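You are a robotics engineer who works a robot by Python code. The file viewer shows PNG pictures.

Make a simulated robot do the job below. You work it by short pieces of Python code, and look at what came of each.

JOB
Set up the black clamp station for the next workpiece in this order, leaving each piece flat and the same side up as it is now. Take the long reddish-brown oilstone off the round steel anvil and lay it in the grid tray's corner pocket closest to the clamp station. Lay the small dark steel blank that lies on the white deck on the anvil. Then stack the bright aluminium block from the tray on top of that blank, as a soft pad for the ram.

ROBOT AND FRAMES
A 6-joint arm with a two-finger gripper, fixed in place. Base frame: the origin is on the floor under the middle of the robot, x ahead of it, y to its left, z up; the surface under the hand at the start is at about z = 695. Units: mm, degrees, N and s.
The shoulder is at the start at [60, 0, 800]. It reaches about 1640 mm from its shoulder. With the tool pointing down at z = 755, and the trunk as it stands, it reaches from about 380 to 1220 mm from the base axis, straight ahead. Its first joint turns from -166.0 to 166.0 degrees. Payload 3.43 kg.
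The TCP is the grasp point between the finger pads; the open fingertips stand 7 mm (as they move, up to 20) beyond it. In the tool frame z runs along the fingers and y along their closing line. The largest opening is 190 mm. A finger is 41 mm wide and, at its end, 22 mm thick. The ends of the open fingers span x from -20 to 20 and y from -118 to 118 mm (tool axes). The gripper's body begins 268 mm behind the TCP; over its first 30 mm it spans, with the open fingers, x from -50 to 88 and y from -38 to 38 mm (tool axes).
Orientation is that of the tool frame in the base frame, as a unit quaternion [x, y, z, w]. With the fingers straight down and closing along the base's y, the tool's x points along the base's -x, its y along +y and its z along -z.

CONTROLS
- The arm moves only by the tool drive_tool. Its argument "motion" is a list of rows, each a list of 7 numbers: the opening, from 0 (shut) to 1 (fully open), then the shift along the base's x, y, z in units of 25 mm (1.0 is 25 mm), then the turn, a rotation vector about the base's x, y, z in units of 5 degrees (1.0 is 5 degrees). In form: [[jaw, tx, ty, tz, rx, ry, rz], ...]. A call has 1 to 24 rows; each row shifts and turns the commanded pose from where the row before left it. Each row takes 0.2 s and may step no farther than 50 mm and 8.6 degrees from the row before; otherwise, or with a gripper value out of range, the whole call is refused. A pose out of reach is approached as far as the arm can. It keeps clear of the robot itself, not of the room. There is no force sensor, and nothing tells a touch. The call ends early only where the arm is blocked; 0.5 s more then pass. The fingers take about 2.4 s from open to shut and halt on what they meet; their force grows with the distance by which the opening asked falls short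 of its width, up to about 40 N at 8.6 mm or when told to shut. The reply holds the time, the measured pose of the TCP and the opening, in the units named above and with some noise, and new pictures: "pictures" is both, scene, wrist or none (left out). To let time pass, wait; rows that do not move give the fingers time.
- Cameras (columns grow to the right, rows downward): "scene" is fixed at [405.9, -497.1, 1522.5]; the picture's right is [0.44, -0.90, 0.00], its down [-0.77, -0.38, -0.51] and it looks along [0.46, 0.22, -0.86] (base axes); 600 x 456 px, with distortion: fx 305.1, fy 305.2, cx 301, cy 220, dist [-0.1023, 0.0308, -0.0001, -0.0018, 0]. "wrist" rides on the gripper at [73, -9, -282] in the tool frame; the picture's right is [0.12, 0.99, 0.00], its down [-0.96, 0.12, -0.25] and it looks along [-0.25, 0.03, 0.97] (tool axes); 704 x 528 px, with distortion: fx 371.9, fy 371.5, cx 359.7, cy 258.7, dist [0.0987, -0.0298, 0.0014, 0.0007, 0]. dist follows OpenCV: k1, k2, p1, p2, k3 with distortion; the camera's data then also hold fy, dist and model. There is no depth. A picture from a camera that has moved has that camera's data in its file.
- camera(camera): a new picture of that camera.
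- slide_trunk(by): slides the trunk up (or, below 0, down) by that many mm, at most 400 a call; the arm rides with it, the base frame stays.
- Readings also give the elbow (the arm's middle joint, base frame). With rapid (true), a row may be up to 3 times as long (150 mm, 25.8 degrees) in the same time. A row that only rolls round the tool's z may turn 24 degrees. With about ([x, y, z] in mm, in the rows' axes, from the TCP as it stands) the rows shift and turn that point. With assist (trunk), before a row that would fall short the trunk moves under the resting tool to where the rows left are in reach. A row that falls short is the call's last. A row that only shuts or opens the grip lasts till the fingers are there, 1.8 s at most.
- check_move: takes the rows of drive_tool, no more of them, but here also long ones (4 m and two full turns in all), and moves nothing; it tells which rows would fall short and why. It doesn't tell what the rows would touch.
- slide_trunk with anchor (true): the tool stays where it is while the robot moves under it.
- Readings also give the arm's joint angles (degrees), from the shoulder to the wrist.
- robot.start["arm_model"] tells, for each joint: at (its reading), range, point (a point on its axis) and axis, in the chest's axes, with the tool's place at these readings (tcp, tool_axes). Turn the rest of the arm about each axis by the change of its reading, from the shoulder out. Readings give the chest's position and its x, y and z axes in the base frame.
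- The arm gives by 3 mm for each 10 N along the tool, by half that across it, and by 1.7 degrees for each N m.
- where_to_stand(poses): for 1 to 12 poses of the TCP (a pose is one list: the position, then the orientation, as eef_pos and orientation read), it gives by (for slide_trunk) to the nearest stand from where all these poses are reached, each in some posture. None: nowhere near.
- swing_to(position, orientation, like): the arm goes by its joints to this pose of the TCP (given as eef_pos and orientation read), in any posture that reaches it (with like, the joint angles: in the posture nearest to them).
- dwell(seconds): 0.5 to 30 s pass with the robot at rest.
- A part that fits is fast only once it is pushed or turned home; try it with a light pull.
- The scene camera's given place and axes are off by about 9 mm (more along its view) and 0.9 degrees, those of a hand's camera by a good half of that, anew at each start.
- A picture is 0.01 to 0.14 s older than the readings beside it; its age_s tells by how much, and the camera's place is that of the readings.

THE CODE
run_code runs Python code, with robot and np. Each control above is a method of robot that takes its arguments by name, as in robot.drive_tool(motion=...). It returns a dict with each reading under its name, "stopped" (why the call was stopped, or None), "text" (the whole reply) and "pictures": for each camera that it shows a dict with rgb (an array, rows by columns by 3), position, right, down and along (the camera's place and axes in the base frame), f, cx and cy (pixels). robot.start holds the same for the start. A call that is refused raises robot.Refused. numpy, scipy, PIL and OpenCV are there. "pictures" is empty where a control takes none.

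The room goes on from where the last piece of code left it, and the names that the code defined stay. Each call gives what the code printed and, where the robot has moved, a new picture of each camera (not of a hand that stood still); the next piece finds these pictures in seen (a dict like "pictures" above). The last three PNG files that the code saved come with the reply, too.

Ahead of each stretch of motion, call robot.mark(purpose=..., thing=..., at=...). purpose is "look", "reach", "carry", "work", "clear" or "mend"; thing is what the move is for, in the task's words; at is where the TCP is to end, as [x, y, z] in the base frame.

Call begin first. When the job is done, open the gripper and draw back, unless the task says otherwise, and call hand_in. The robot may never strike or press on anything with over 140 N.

Request:
begin()

```text
The code runs in /workdir/runs/start0.
time_s: 0.0
eef_pos: [687.9, -280.6, 1224.1]
orientation: [0.0, 1.0, 0.0, 0.0]
gripper_width: 189.9
joint angles: [24.0, 12.3, 0.0, 65.1, 0.0, 102.6, -24.0]
elbow: [241.4, -80.2, 1480.1]
trunk travel left (down, up): [-175.0, 65.0]
chest position: [-0.7, -0.2, 799.7]
chest axes: [[1.0, 0.0, -0.0001], [0.0, 1.0, 0.0], [0.0001, 0.0, 1.0]]
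at 0 s; pictures: scene, wrist
```

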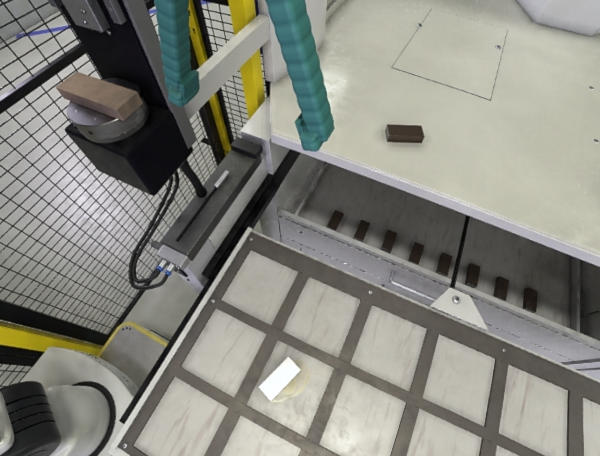

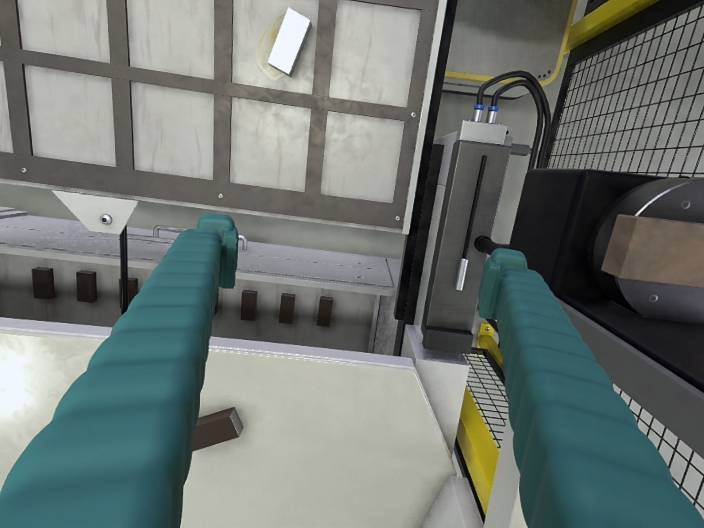

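```python
import numpy as np, cv2
from PIL import Image
s=robot.start
print(s.keys())
for k,v in s.items():
    if k!='pictures': print(k, v)
for c,p in s['pictures'].items():
    print(c,{k:v for k,v in p.items() if k!='rgb'})
def save(rgb,name,scale=2,box=None):
    im=Image.fromarray(np.asarray(rgb).astype(np.uint8))
    if box: im=im.crop(box)
    im=im.resize((int(im.width*scale),int(im.height*scale)),Image.BICUBIC)
    im.save(name)
save(s['pictures']['scene']['rgb'],'scene0.png',2.5)
save(s['pictures']['wrist']['rgb'],'wrist0.png',2)
```

```text
dict_keys(['stopped', 'text', 'time_s', 'eef_pos', 'orientation', 'gripper_width', 'joint angles', 'elbow', 'trunk travel left (down, up)', 'chest position', 'chest axes', 'pictures', 'arm_model'])
stopped None
text time_s: 0.0
eef_pos: [687.9, -280.6, 1224.1]
orientation: [0.0, 1.0, 0.0, 0.0]
gripper_width: 189.9
joint angles: [24.0, 12.3, 0.0, 65.1, 0.0, 102.6, -24.0]
elbow: [241.4, -80.2, 1480.1]
trunk travel left (down, up): [-175.0, 65.0]
chest position: [-0.7, -0.2, 799.7]
chest axes: [[1.0, 0.0, -0.0001], [0.0, 1.0, 0.0], [0.0001, 0.0, 1.0]]
time_s 0.0
eef_pos [687.9, -280.6, 1224.1]
orientation [0.0, 1.0, 0.0, 0.0]
gripper_width 189.9
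joint angles [24.0, 12.3, 0.0, 65.1, 0.0, 102.6, -24.0]
elbow [241.4, -80.2, 1480.1]
trunk travel left (down, up) [-175.0, 65.0]
chest position [-0.7, -0.2, 799.7]
chest axes [[1.0, 0.0, -0.0001], [0.0, 1.0, 0.0], [0.0001, 0.0, 1.0]]
arm_model {'at': [24.05, 12.31, 0.0, 65.12, 0.0, 102.56, -24.05], 'range': [[-164.0, 164.0], [-84.0, 118.0], [0.0, 0.0], [2.0, 147.0], [-164.0, 164.0], [-115.0, 115.0], [-172.0, 172.0]], 'point': [[60.0, 0.0, -214.3], [60.0, 0.0, 0.1], [101.3, -18.4, 207.5], [240.2, -80.4, 681.3], [376.9, -141.3, 763.4], [687.4, -279.9, 839.3], [687.4, -279.9, 769.3]], 'axis': [[0.0001, 0.0, -1.0], [0.4075, 0.9132, 0.0], [0.0, 0.0, 0.0], [0.4075, 0.9132, 0.0], [0.8913, -0.3977, 0.2176], [0.4075, 0.9132, -0.0001], [0.0001, -0.0001, -1.0]], 'slides': [False, False, False, False, False, False, False], 'tcp': [687.5, -280.0, 424.3], 'tool_axes': [[-1.0, -0.0001, -0.0001], [-0.0001, 1.0, -0.0001], [0.0001, -0.0001, -1.0]]}
scene {'position': array([ 405.9, -497.1, 1522.5]), 'right': array([ 0.4392, -0.8984,  0.    ]), 'down': array([-0.7719, -0.3773, -0.5116]), 'along': array([ 0.4596,  0.2247, -0.8592]), 'f': 305.1, 'cx': 301.0, 'cy': 220.0, 'fy': 305.2, 'dist': array([-1.023e-01,  3.080e-02, -1.000e-04, -1.800e-03,  0.000e+00]), 'model': 'radial', 'age_s': 0.085}
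wrist {'position': array([ 615.3, -289.6, 1506.7]), 'right': array([-0.1178,  0.9931,  0.001 ]), 'down': array([0.9624, 0.1139, 0.2466]), 'along': array([ 0.2447,  0.03  , -0.9691]), 'f': 371.9, 'cx': 359.7, 'cy': 258.7, 'fy': 371.5, 'dist': array([ 0.0987, -0.0298,  0.0014,  0.0007,  0.    ]), 'model': 'radial', 'age_s': 0.025}
at 0 s; pictures: scene0.png, wrist0.png
```

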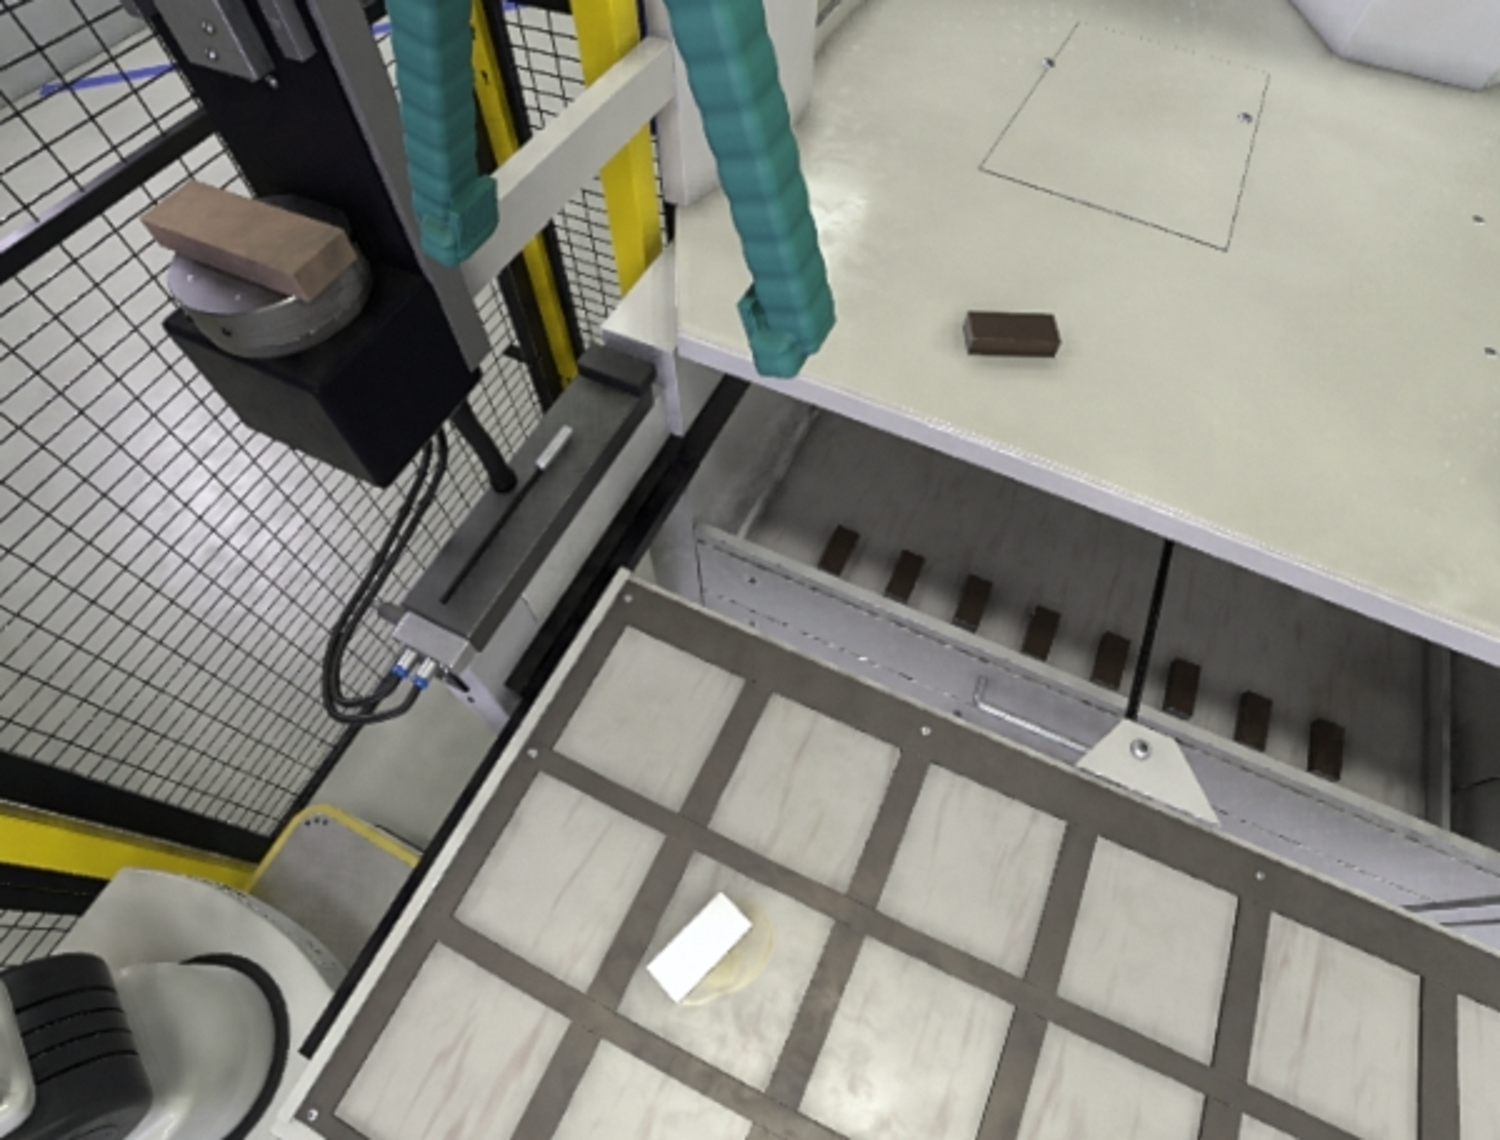

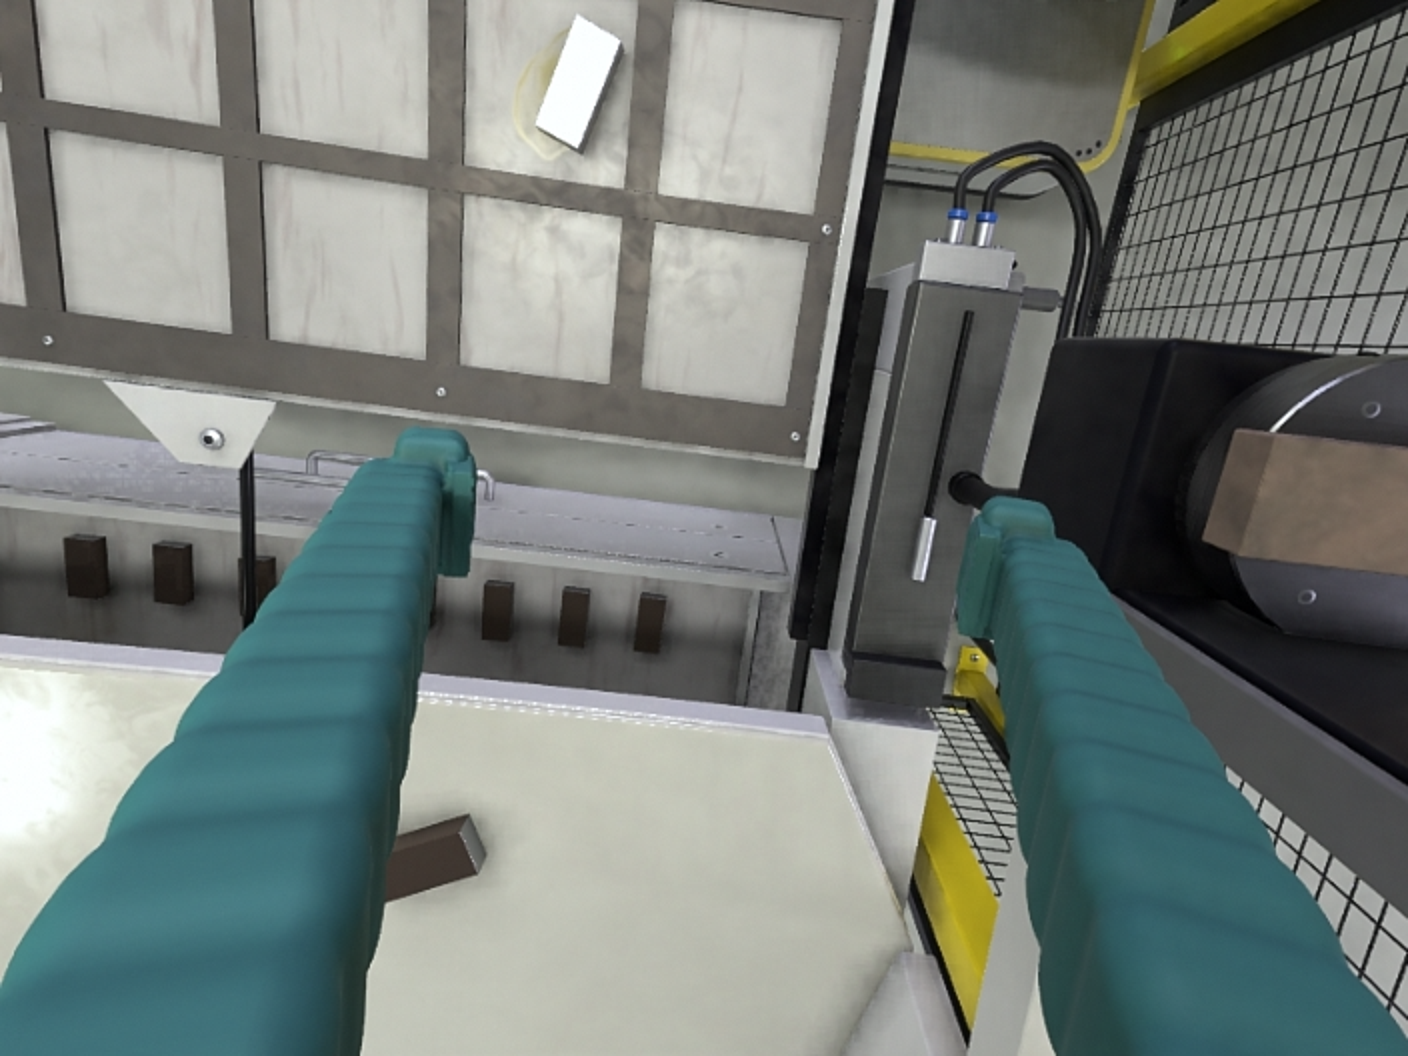

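```python
def grab(cam,n=6):
    ps=[robot.camera(camera=cam)['pictures'][cam] for _ in range(n)]
    p=dict(ps[0]); p['rgb']=np.mean([q['rgb'].astype(float) for q in ps],0)
    for k in('position','right','down','along'): p[k]=np.mean([q[k] for q in ps],0)
    return p
S0=grab('scene'); W0=grab('wrist')
print({k:v for k,v in W0.items() if k!='rgb'})
from PIL import ImageDraw
def zoom(p,box,name,scale=8,gamma=1.0,pts=None,grid=10,lines=None):
    rgb=np.clip(255*(np.asarray(p['rgb'],float)/255)**gamma,0,255).astype(np.uint8)
    im=Image.fromarray(rgb).crop(box); im=im.resize((int(im.width*scale),int(im.height*scale)),Image.BICUBIC)
    d=ImageDraw.Draw(im)
    T=lambda u,v:((u+0.5-box[0])*scale,(v+0.5-box[1])*scale)
    if grid:
        for u in range((box[0]//grid+1)*grid,box[2],grid):
            x=T(u,0)[0]; d.line([(x,0),(x,8)],fill=(255,255,0)); d.text((x+2,8),str(u),fill=(255,0,0))
        for v in range((box[1]//grid+1)*grid,box[3],grid):
            y=T(0,v)[1]; d.line([(0,y),(8,y)],fill=(255,255,0)); d.text((10,y-5),str(v),fill=(255,0,0))
    if pts is not None:
        for u,v in pts:
            x,y=T(u,v); d.ellipse([x-2,y-2,x+2,y+2],outline=(0,255,0))
    if lines is not None:
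        for L in lines:
            d.line([T(*q) for q in L],fill=(0,255,0),width=1)
    im.save(name)
zoom(S0,(40,50,190,200),'a.png',8,0.7)
zoom(W0,(574,160,704,340),'b.png',7,0.7)
zoom(S0,(0,0,220,130),'c.png',6,0.6)
```

```text
{'position': array([ 615.3, -289.6, 1506.7]), 'right': array([-0.1178,  0.9931,  0.001 ]), 'down': array([0.9624, 0.1139, 0.2466]), 'along': array([ 0.2447,  0.03  , -0.9691]), 'f': 371.9, 'cx': 359.7, 'cy': 258.7, 'fy': 371.5, 'dist': array([ 0.0987, -0.0298,  0.0014,  0.0007,  0.    ]), 'model': 'radial', 'age_s': 0.025}
at 0 s; pictures: a.png, b.png, c.png
```

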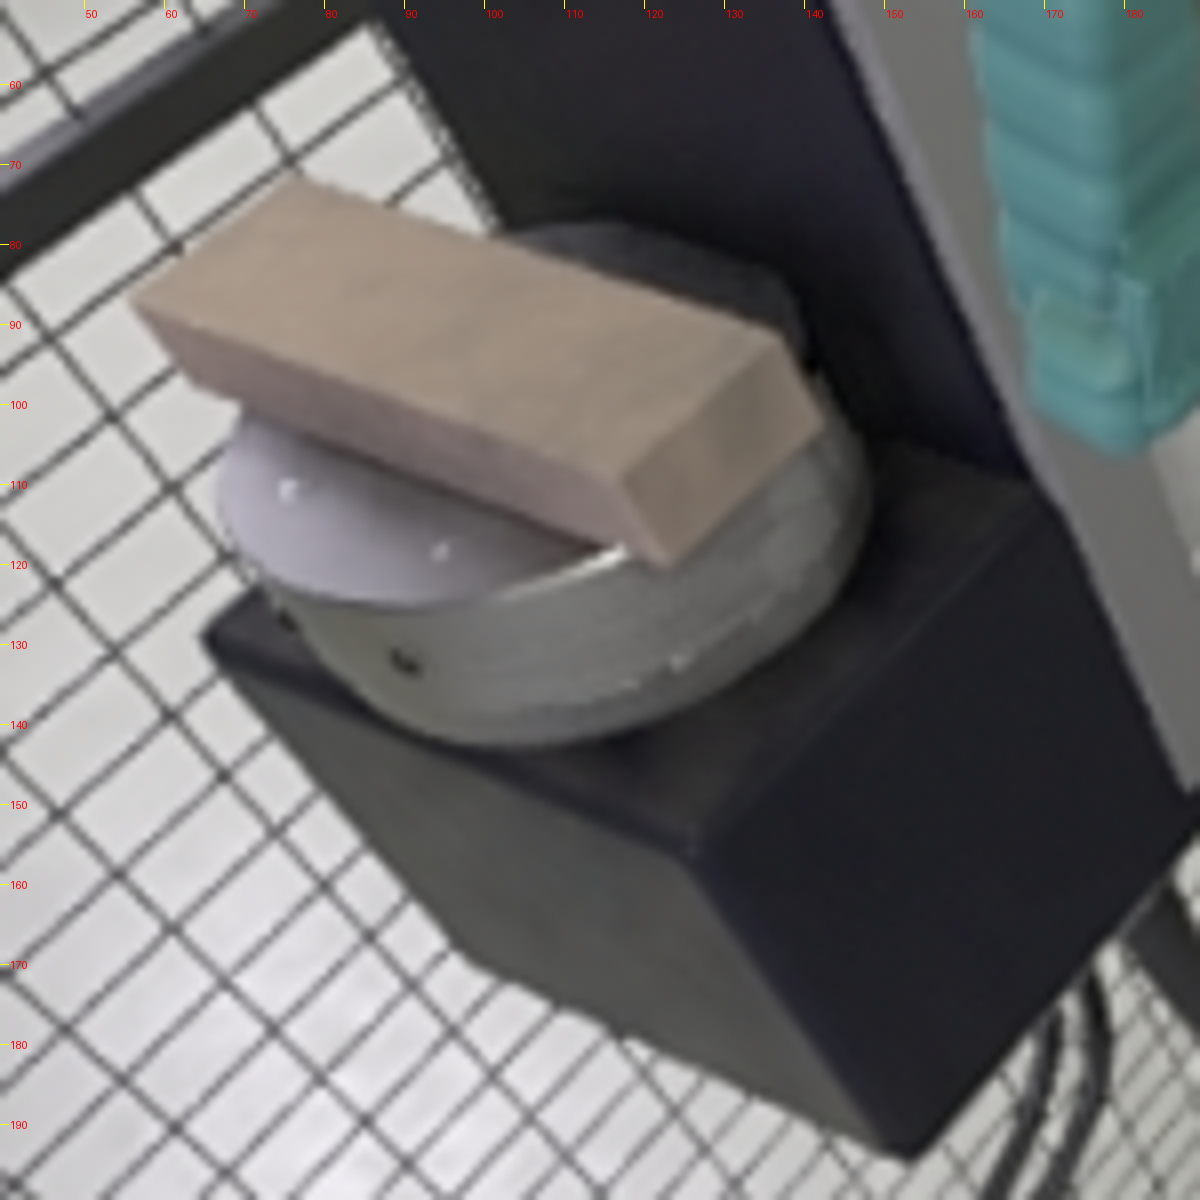

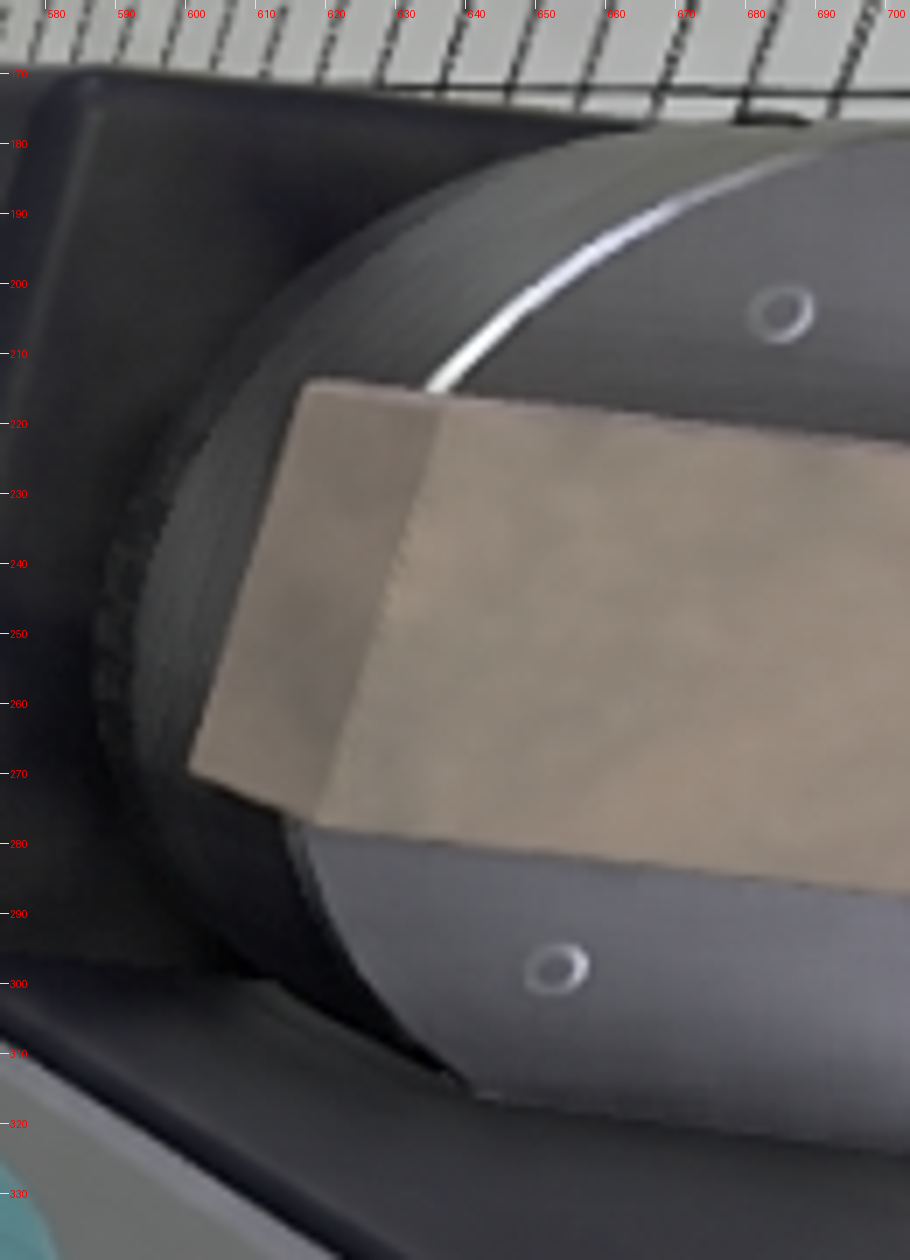

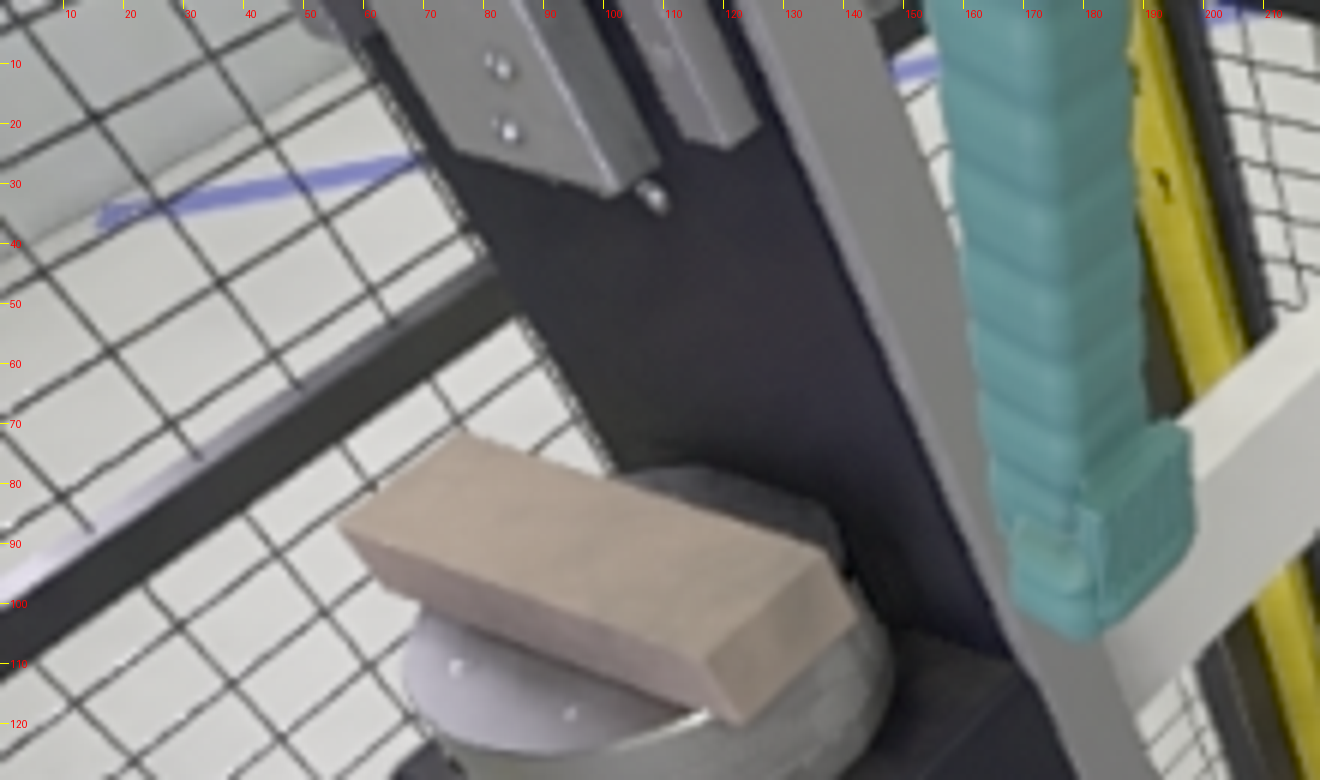

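```python
zoom(S0,(190,215,400,420),'a.png',6)
zoom(W0,(200,0,430,240),'b.png',5.5)
zoom(S0,(375,112,435,152),'c.png',16,0.7,grid=5)
```

```text
at 0 s; pictures: a.png, b.png, c.png
```

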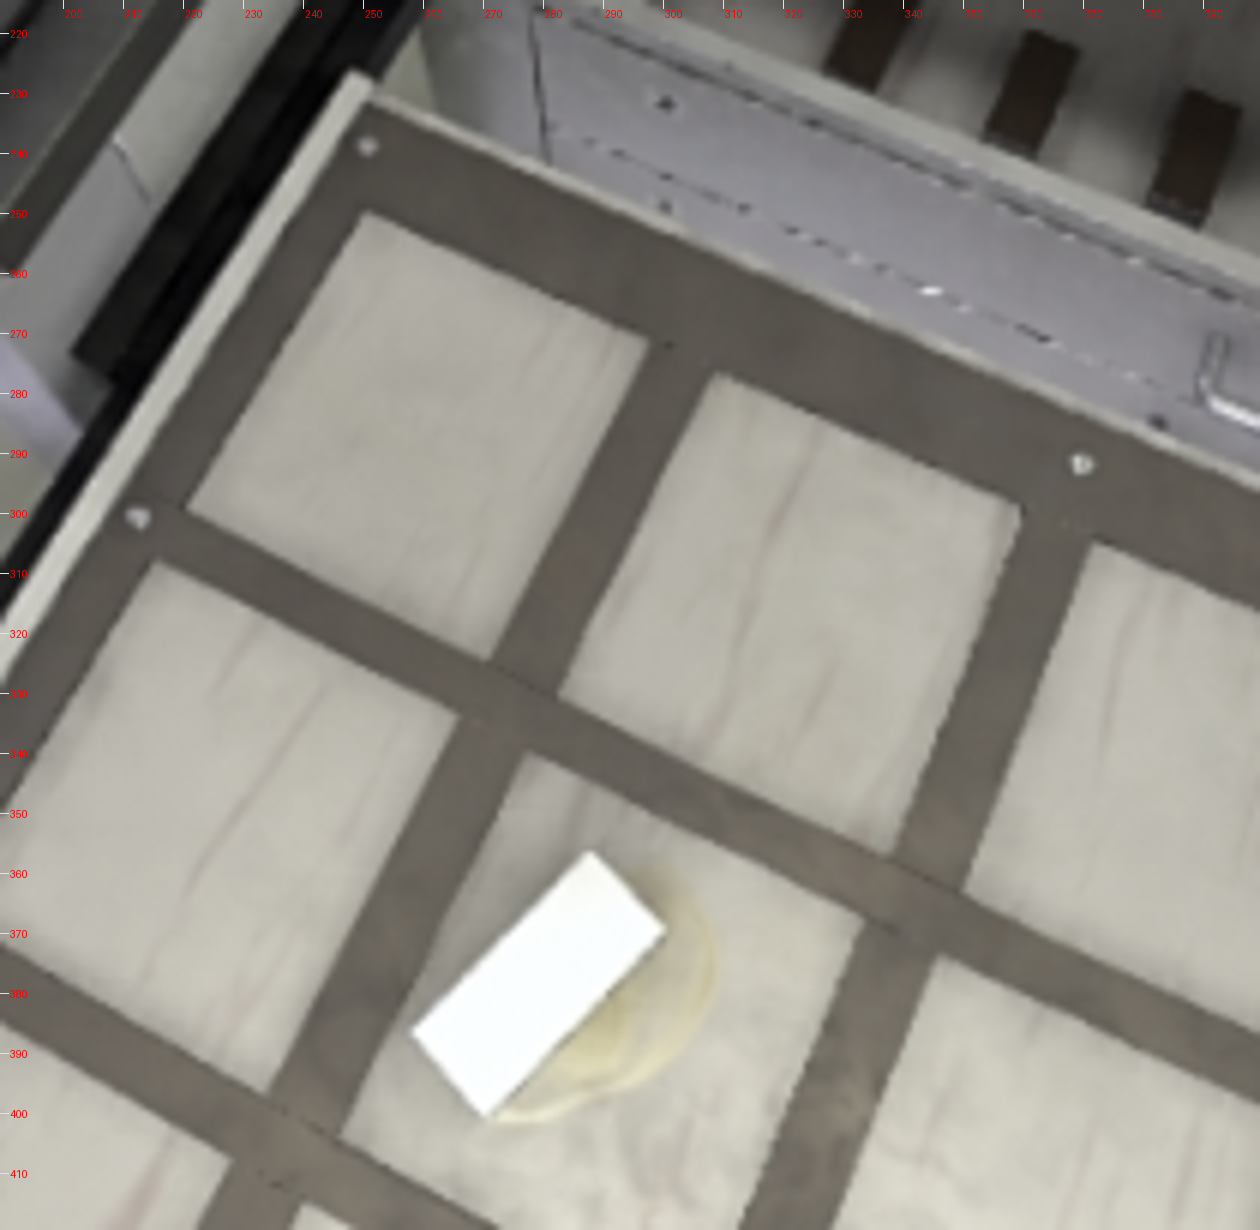

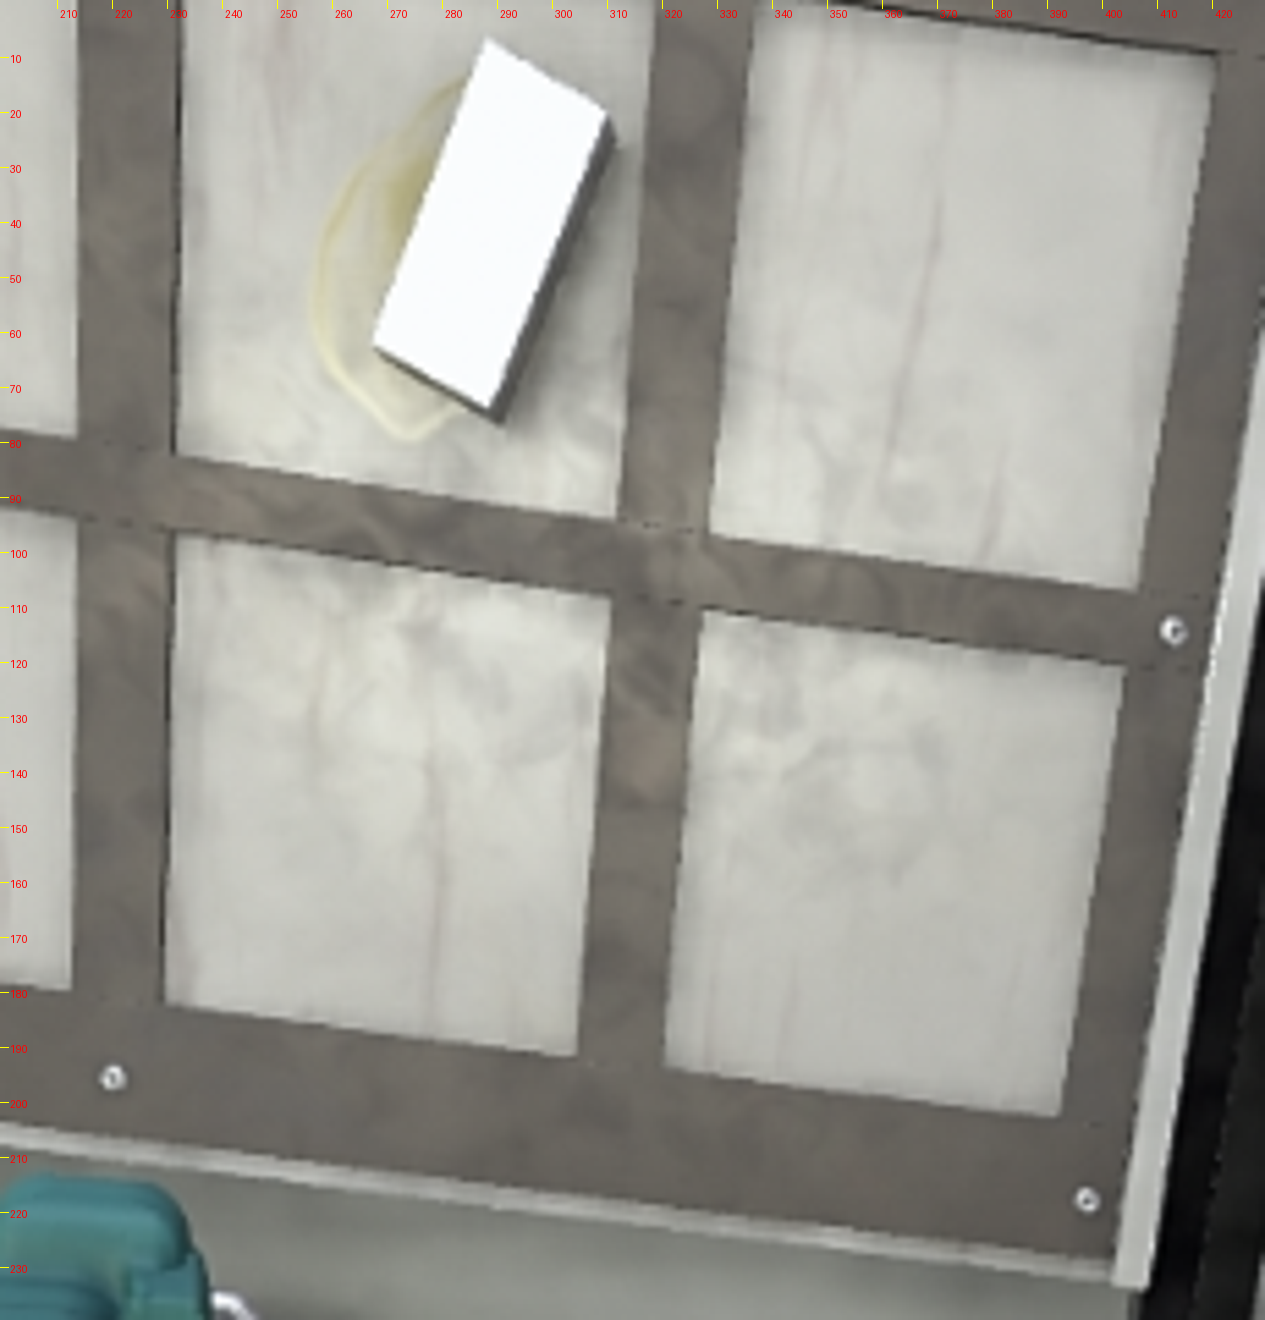

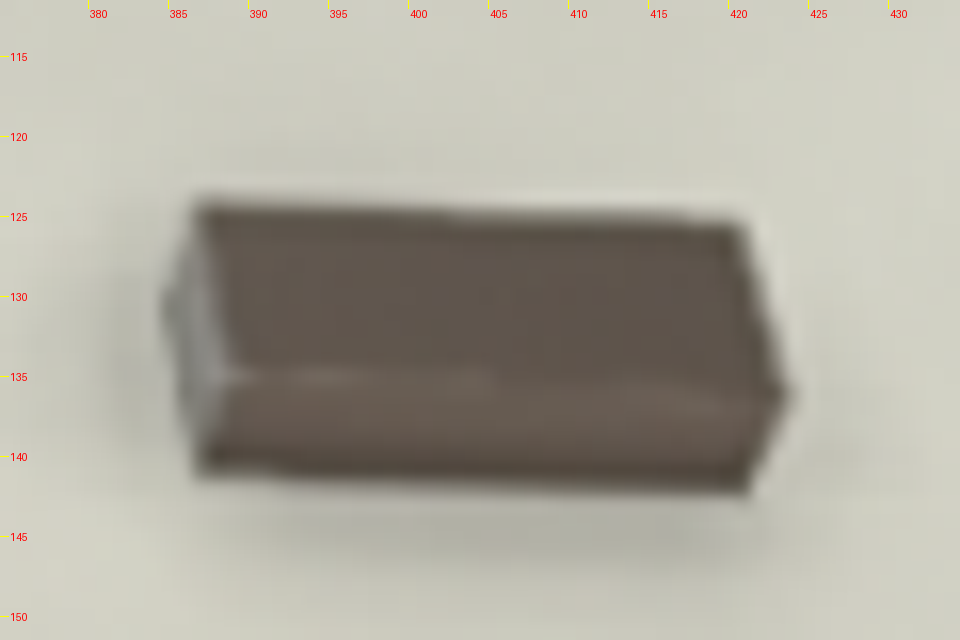

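```python
zoom(W0,(185,395,255,460),'a.png',14,0.7,grid=5)
zoom(W0,(250,0,325,85),'b.png',12,grid=5)
zoom(S0,(250,348,320,412),'c.png',14,grid=5)
```

```text
at 0 s; pictures: a.png, b.png, c.png
```

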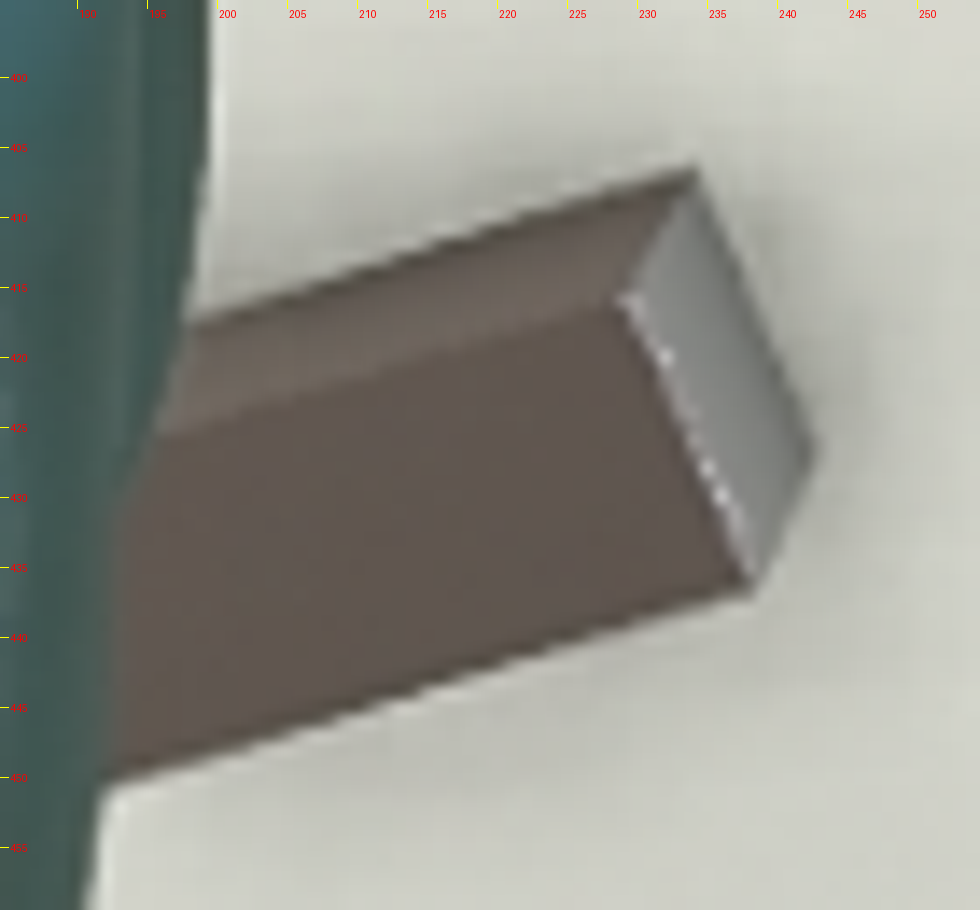

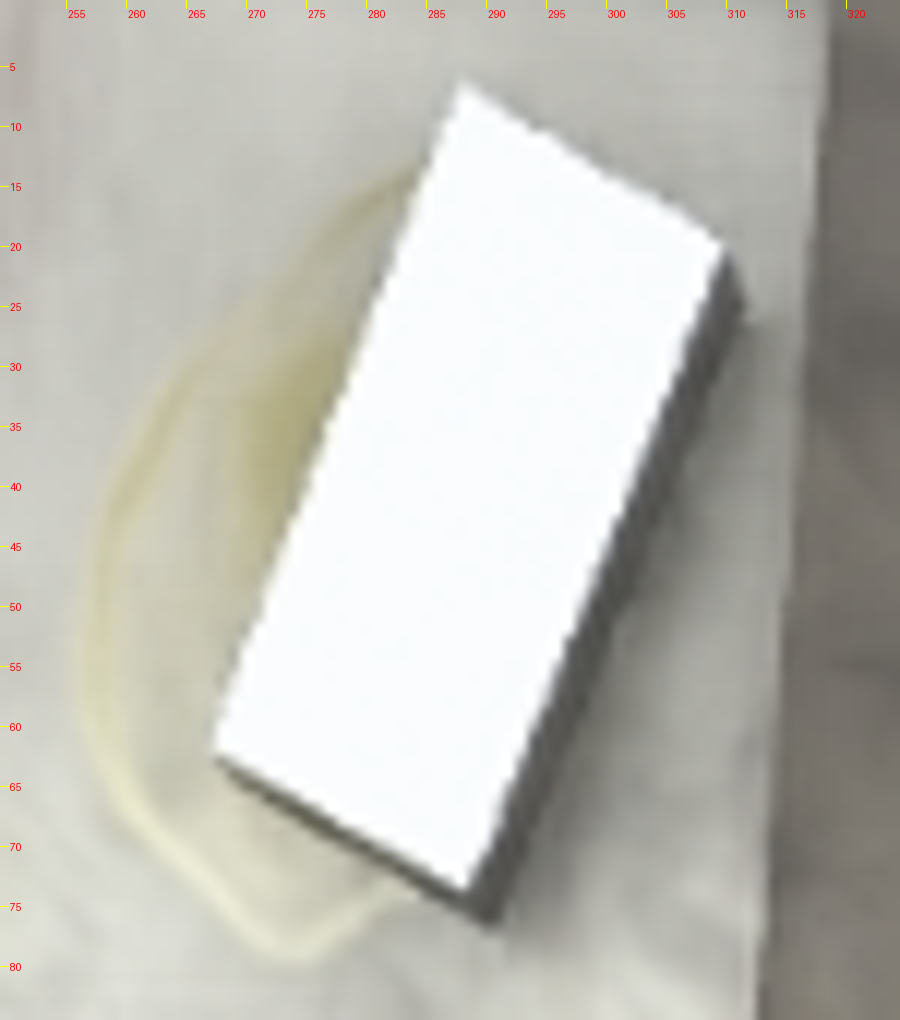

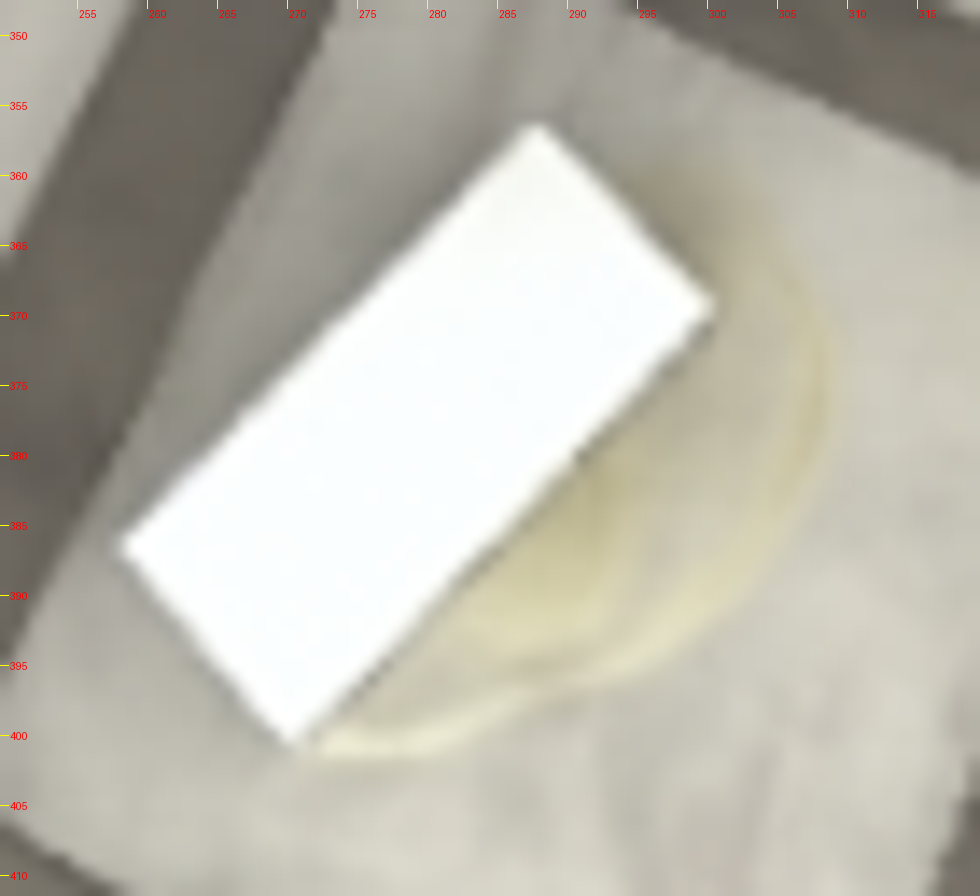

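```python
from scipy.spatial.transform import Rotation as Rot
from scipy.optimize import least_squares
def KD(p): return np.array([[p['f'],0,p['cx']],[0,p['fy'],p['cy']],[0,0,1.]]),np.array(p['dist'],float)
def Rm(p):
    M=np.array([p['right'],p['down'],p['along']],float).T
    u,_,vt=np.linalg.svd(M); return u@vt
def ray(p,uv):
    K,D=KD(p)
    n=cv2.undistortPointsIter(np.array([[uv]],float),K,D,None,None,(3,100,1e-10))[0,0]
    d=Rm(p)@np.array([n[0],n[1],1]); return np.array(p['position'],float),d/np.linalg.norm(d)
def proj(p,X):
    X=np.atleast_2d(np.array(X,float)); K,D=KD(p)
    Xc=(X-p['position'])@Rm(p)
    return cv2.projectPoints(Xc,np.zeros(3),np.zeros(3),K,D)[0][:,0]
def tri(*obs):
    A=np.zeros((3,3));b=np.zeros(3);rs=[]
    for p,uv in obs:
        o,d=ray(p,uv);M=np.eye(3)-np.outer(d,d);A+=M;b+=M@o;rs.append((o,M))
    X=np.linalg.solve(A,b); return X,[round(float(np.linalg.norm(M@(X-o))),1) for o,M in rs]
def onz(p,uv,z):
    o,d=ray(p,uv); return o+d*(z-o[2])/d[2]
def zz(box,sc,x,y): return (box[0]+x/sc-0.5,box[1]+y/sc-0.5)
sA=lambda x,y:zz((40,50),8,x,y); wA=lambda x,y:zz((574,160),7,x,y)
sT=lambda x,y:zz((190,215),6,x,y); wT=lambda x,y:zz((200,0),5.5,x,y)
sB=lambda x,y:zz((375,112),16,x,y); wB=lambda x,y:zz((185,395),14,x,y)
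sC=lambda x,y:zz((250,348),14,x,y); wC=lambda x,y:zz((250,0),12,x,y)
M0={
'st_top_near':(sA(620,478),wA(447,398)),
'st_top_far':(sA(779,336),wA(318,824)),
'st_bot_near':(sA(667,571),wA(306,380)),
'st_bot_far':(sA(826,424),wA(187,769)),
'anv_hole':(sA(440,550),wA(780,313)),
'screw1':(sT(367,146),wT(1087,1199)),
'screw2':(sT(138,517),wT(1173,630)),
'screw3':(sT(1082,464),wT(113,1077)),
'p_a':(sT(366,210),wT(1059,1116)),
'p_b':(sT(651,341),wT(665,1067)),
'p_c':(sT(490,659),wT(703,609)),
'p_d':(sT(185,509),wT(1126,667)),
'q_a':(sT(716,371),wT(577,1056)),
'q_b':(sT(1022,507),wT(165,1003)),
'q_c':(sT(892,856),wT(176,532)),
'q_d':(sT(557,693),wT(611,599)),
'bl_top_near':(sB(228,377),wB(622,298)),
'bl_top_far':(sB(196,201),wB(756,596)),
'bl_bot_near':(sB(195,477),wB(697,166)),
'bl_bot_far':(sB(162,298),wB(821,453)),
'al1':(sC(537,119),wC(468,893)),
'al2':(sC(714,304),wC(212,755)),
'al3':(sC(291,749),wC(461,77)),
'al4':(sC(117,546),wC(727,243)),
}
np.set_printoptions(precision=1,suppress=True,linewidth=160)
for k,(a,b) in M0.items(): print(k,*tri((S0,a),(W0,b)))
```

```text
st_top_near [ 628.1  -71.2 1214.5] [5.3, 5.3]
st_top_far [ 676.1  -70.6 1215.1] [6.0, 6.0]
st_bot_near [ 628.5  -68.6 1189.7] [6.1, 6.1]
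st_bot_far [ 675.8  -71.8 1193.7] [6.0, 6.0]
anv_hole [ 614.7  -15.4 1187. ] [7.4, 7.4]
screw1 [ 707.3 -195.5  743.5] [6.5, 6.5]
screw2 [ 508.  -193.8  731.6] [5.9, 5.9]
screw3 [ 707.5 -555.6  744.4] [4.0, 4.0]
p_a [ 679.1 -210.2  738.7] [5.7, 5.7]
p_b [ 679.7 -358.6  735.8] [4.3, 4.3]
p_c [ 522.2 -360.   731.6] [3.5, 3.5]
p_d [ 521.2 -207.9  725.3] [5.6, 5.6]
q_a [ 679.8 -391.3  735.4] [4.2, 4.2]
q_b [ 679.  -538.7  741.8] [4.1, 4.1]
q_c [ 522.7 -542.5  732. ] [1.9, 1.9]
q_d [ 522.6 -392.1  730.9] [3.9, 3.9]
bl_top_near [1025.  -446.9  979. ] [4.1, 4.1]
bl_top_far [1062.2 -430.   979. ] [3.9, 3.9]
bl_bot_near [1025.3 -446.5  956. ] [3.6, 3.6]
bl_bot_far [1059.8 -429.2  959. ] [3.5, 3.5]
al1 [ 472.2 -434.3  747.8] [3.8, 3.8]
al2 [ 458.8 -473.9  746.9] [3.5, 3.5]
al3 [ 368.  -442.2  746.7] [2.7, 2.7]
al4 [ 382.  -402.5  743.8] [3.3, 3.3]
at 0 s; pictures: none, as the robot has not moved
```

```python
zoom(S0,(155,60,345,160),'a.png',7,0.8)
zoom(W0,(185,205,255,300),'b.png',10,0.8,grid=5)
zoom(W0,(470,240,545,330),'c.png',10,0.8,grid=5)
```

```text
at 0 s; pictures: a.png, b.png, c.png
```

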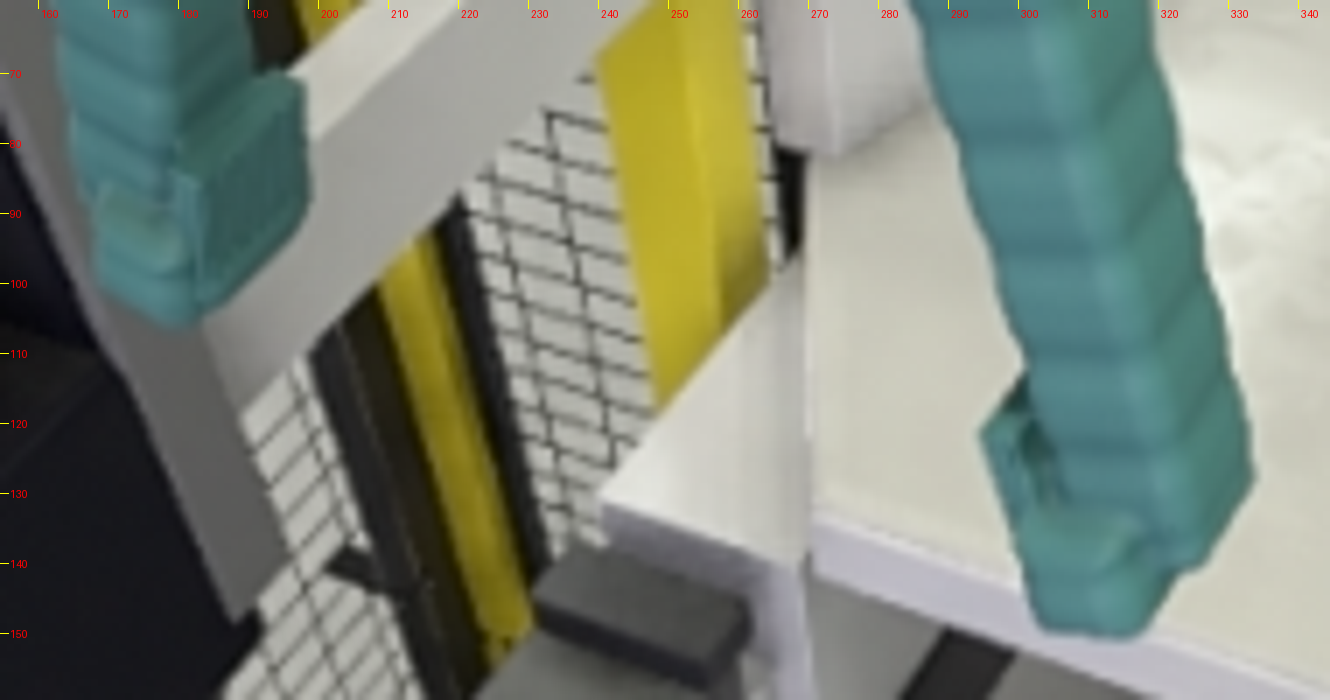

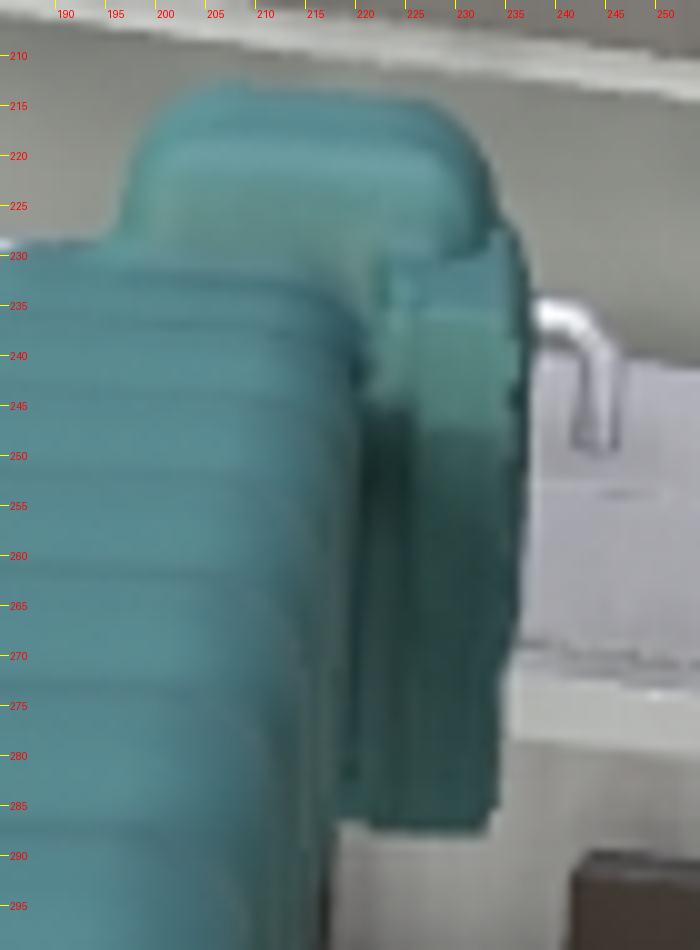

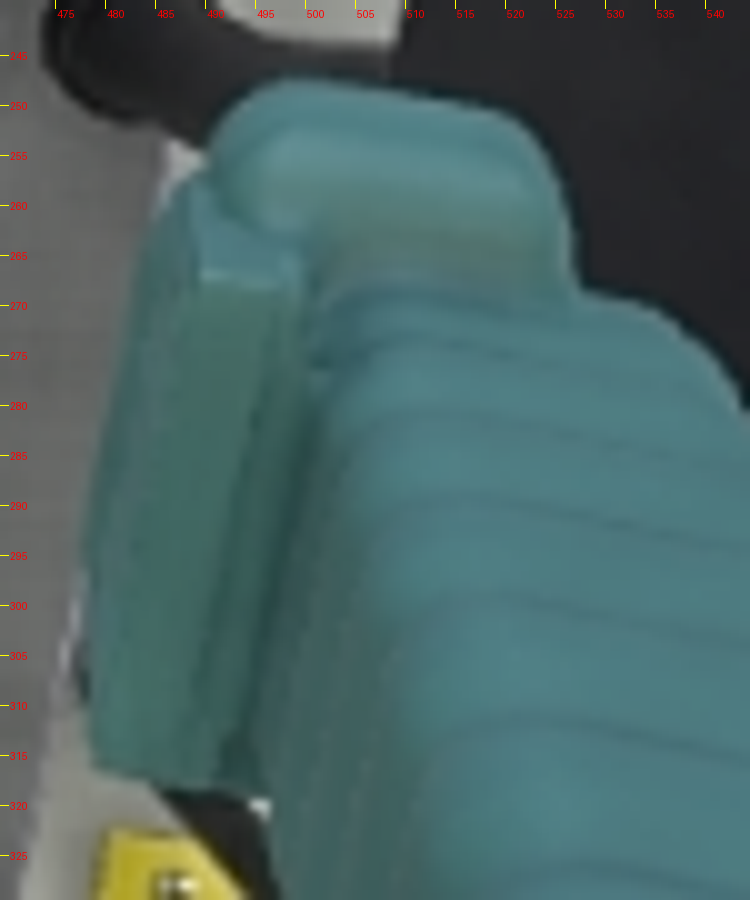

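```python
zoom(S0,(340,250,600,456),'a.png',5)
zoom(W0,(0,0,240,250),'b.png',5)
zoom(S0,(110,110,320,310),'c.png',6,0.7)
```

```text
at 0 s; pictures: a.png, b.png, c.png
```

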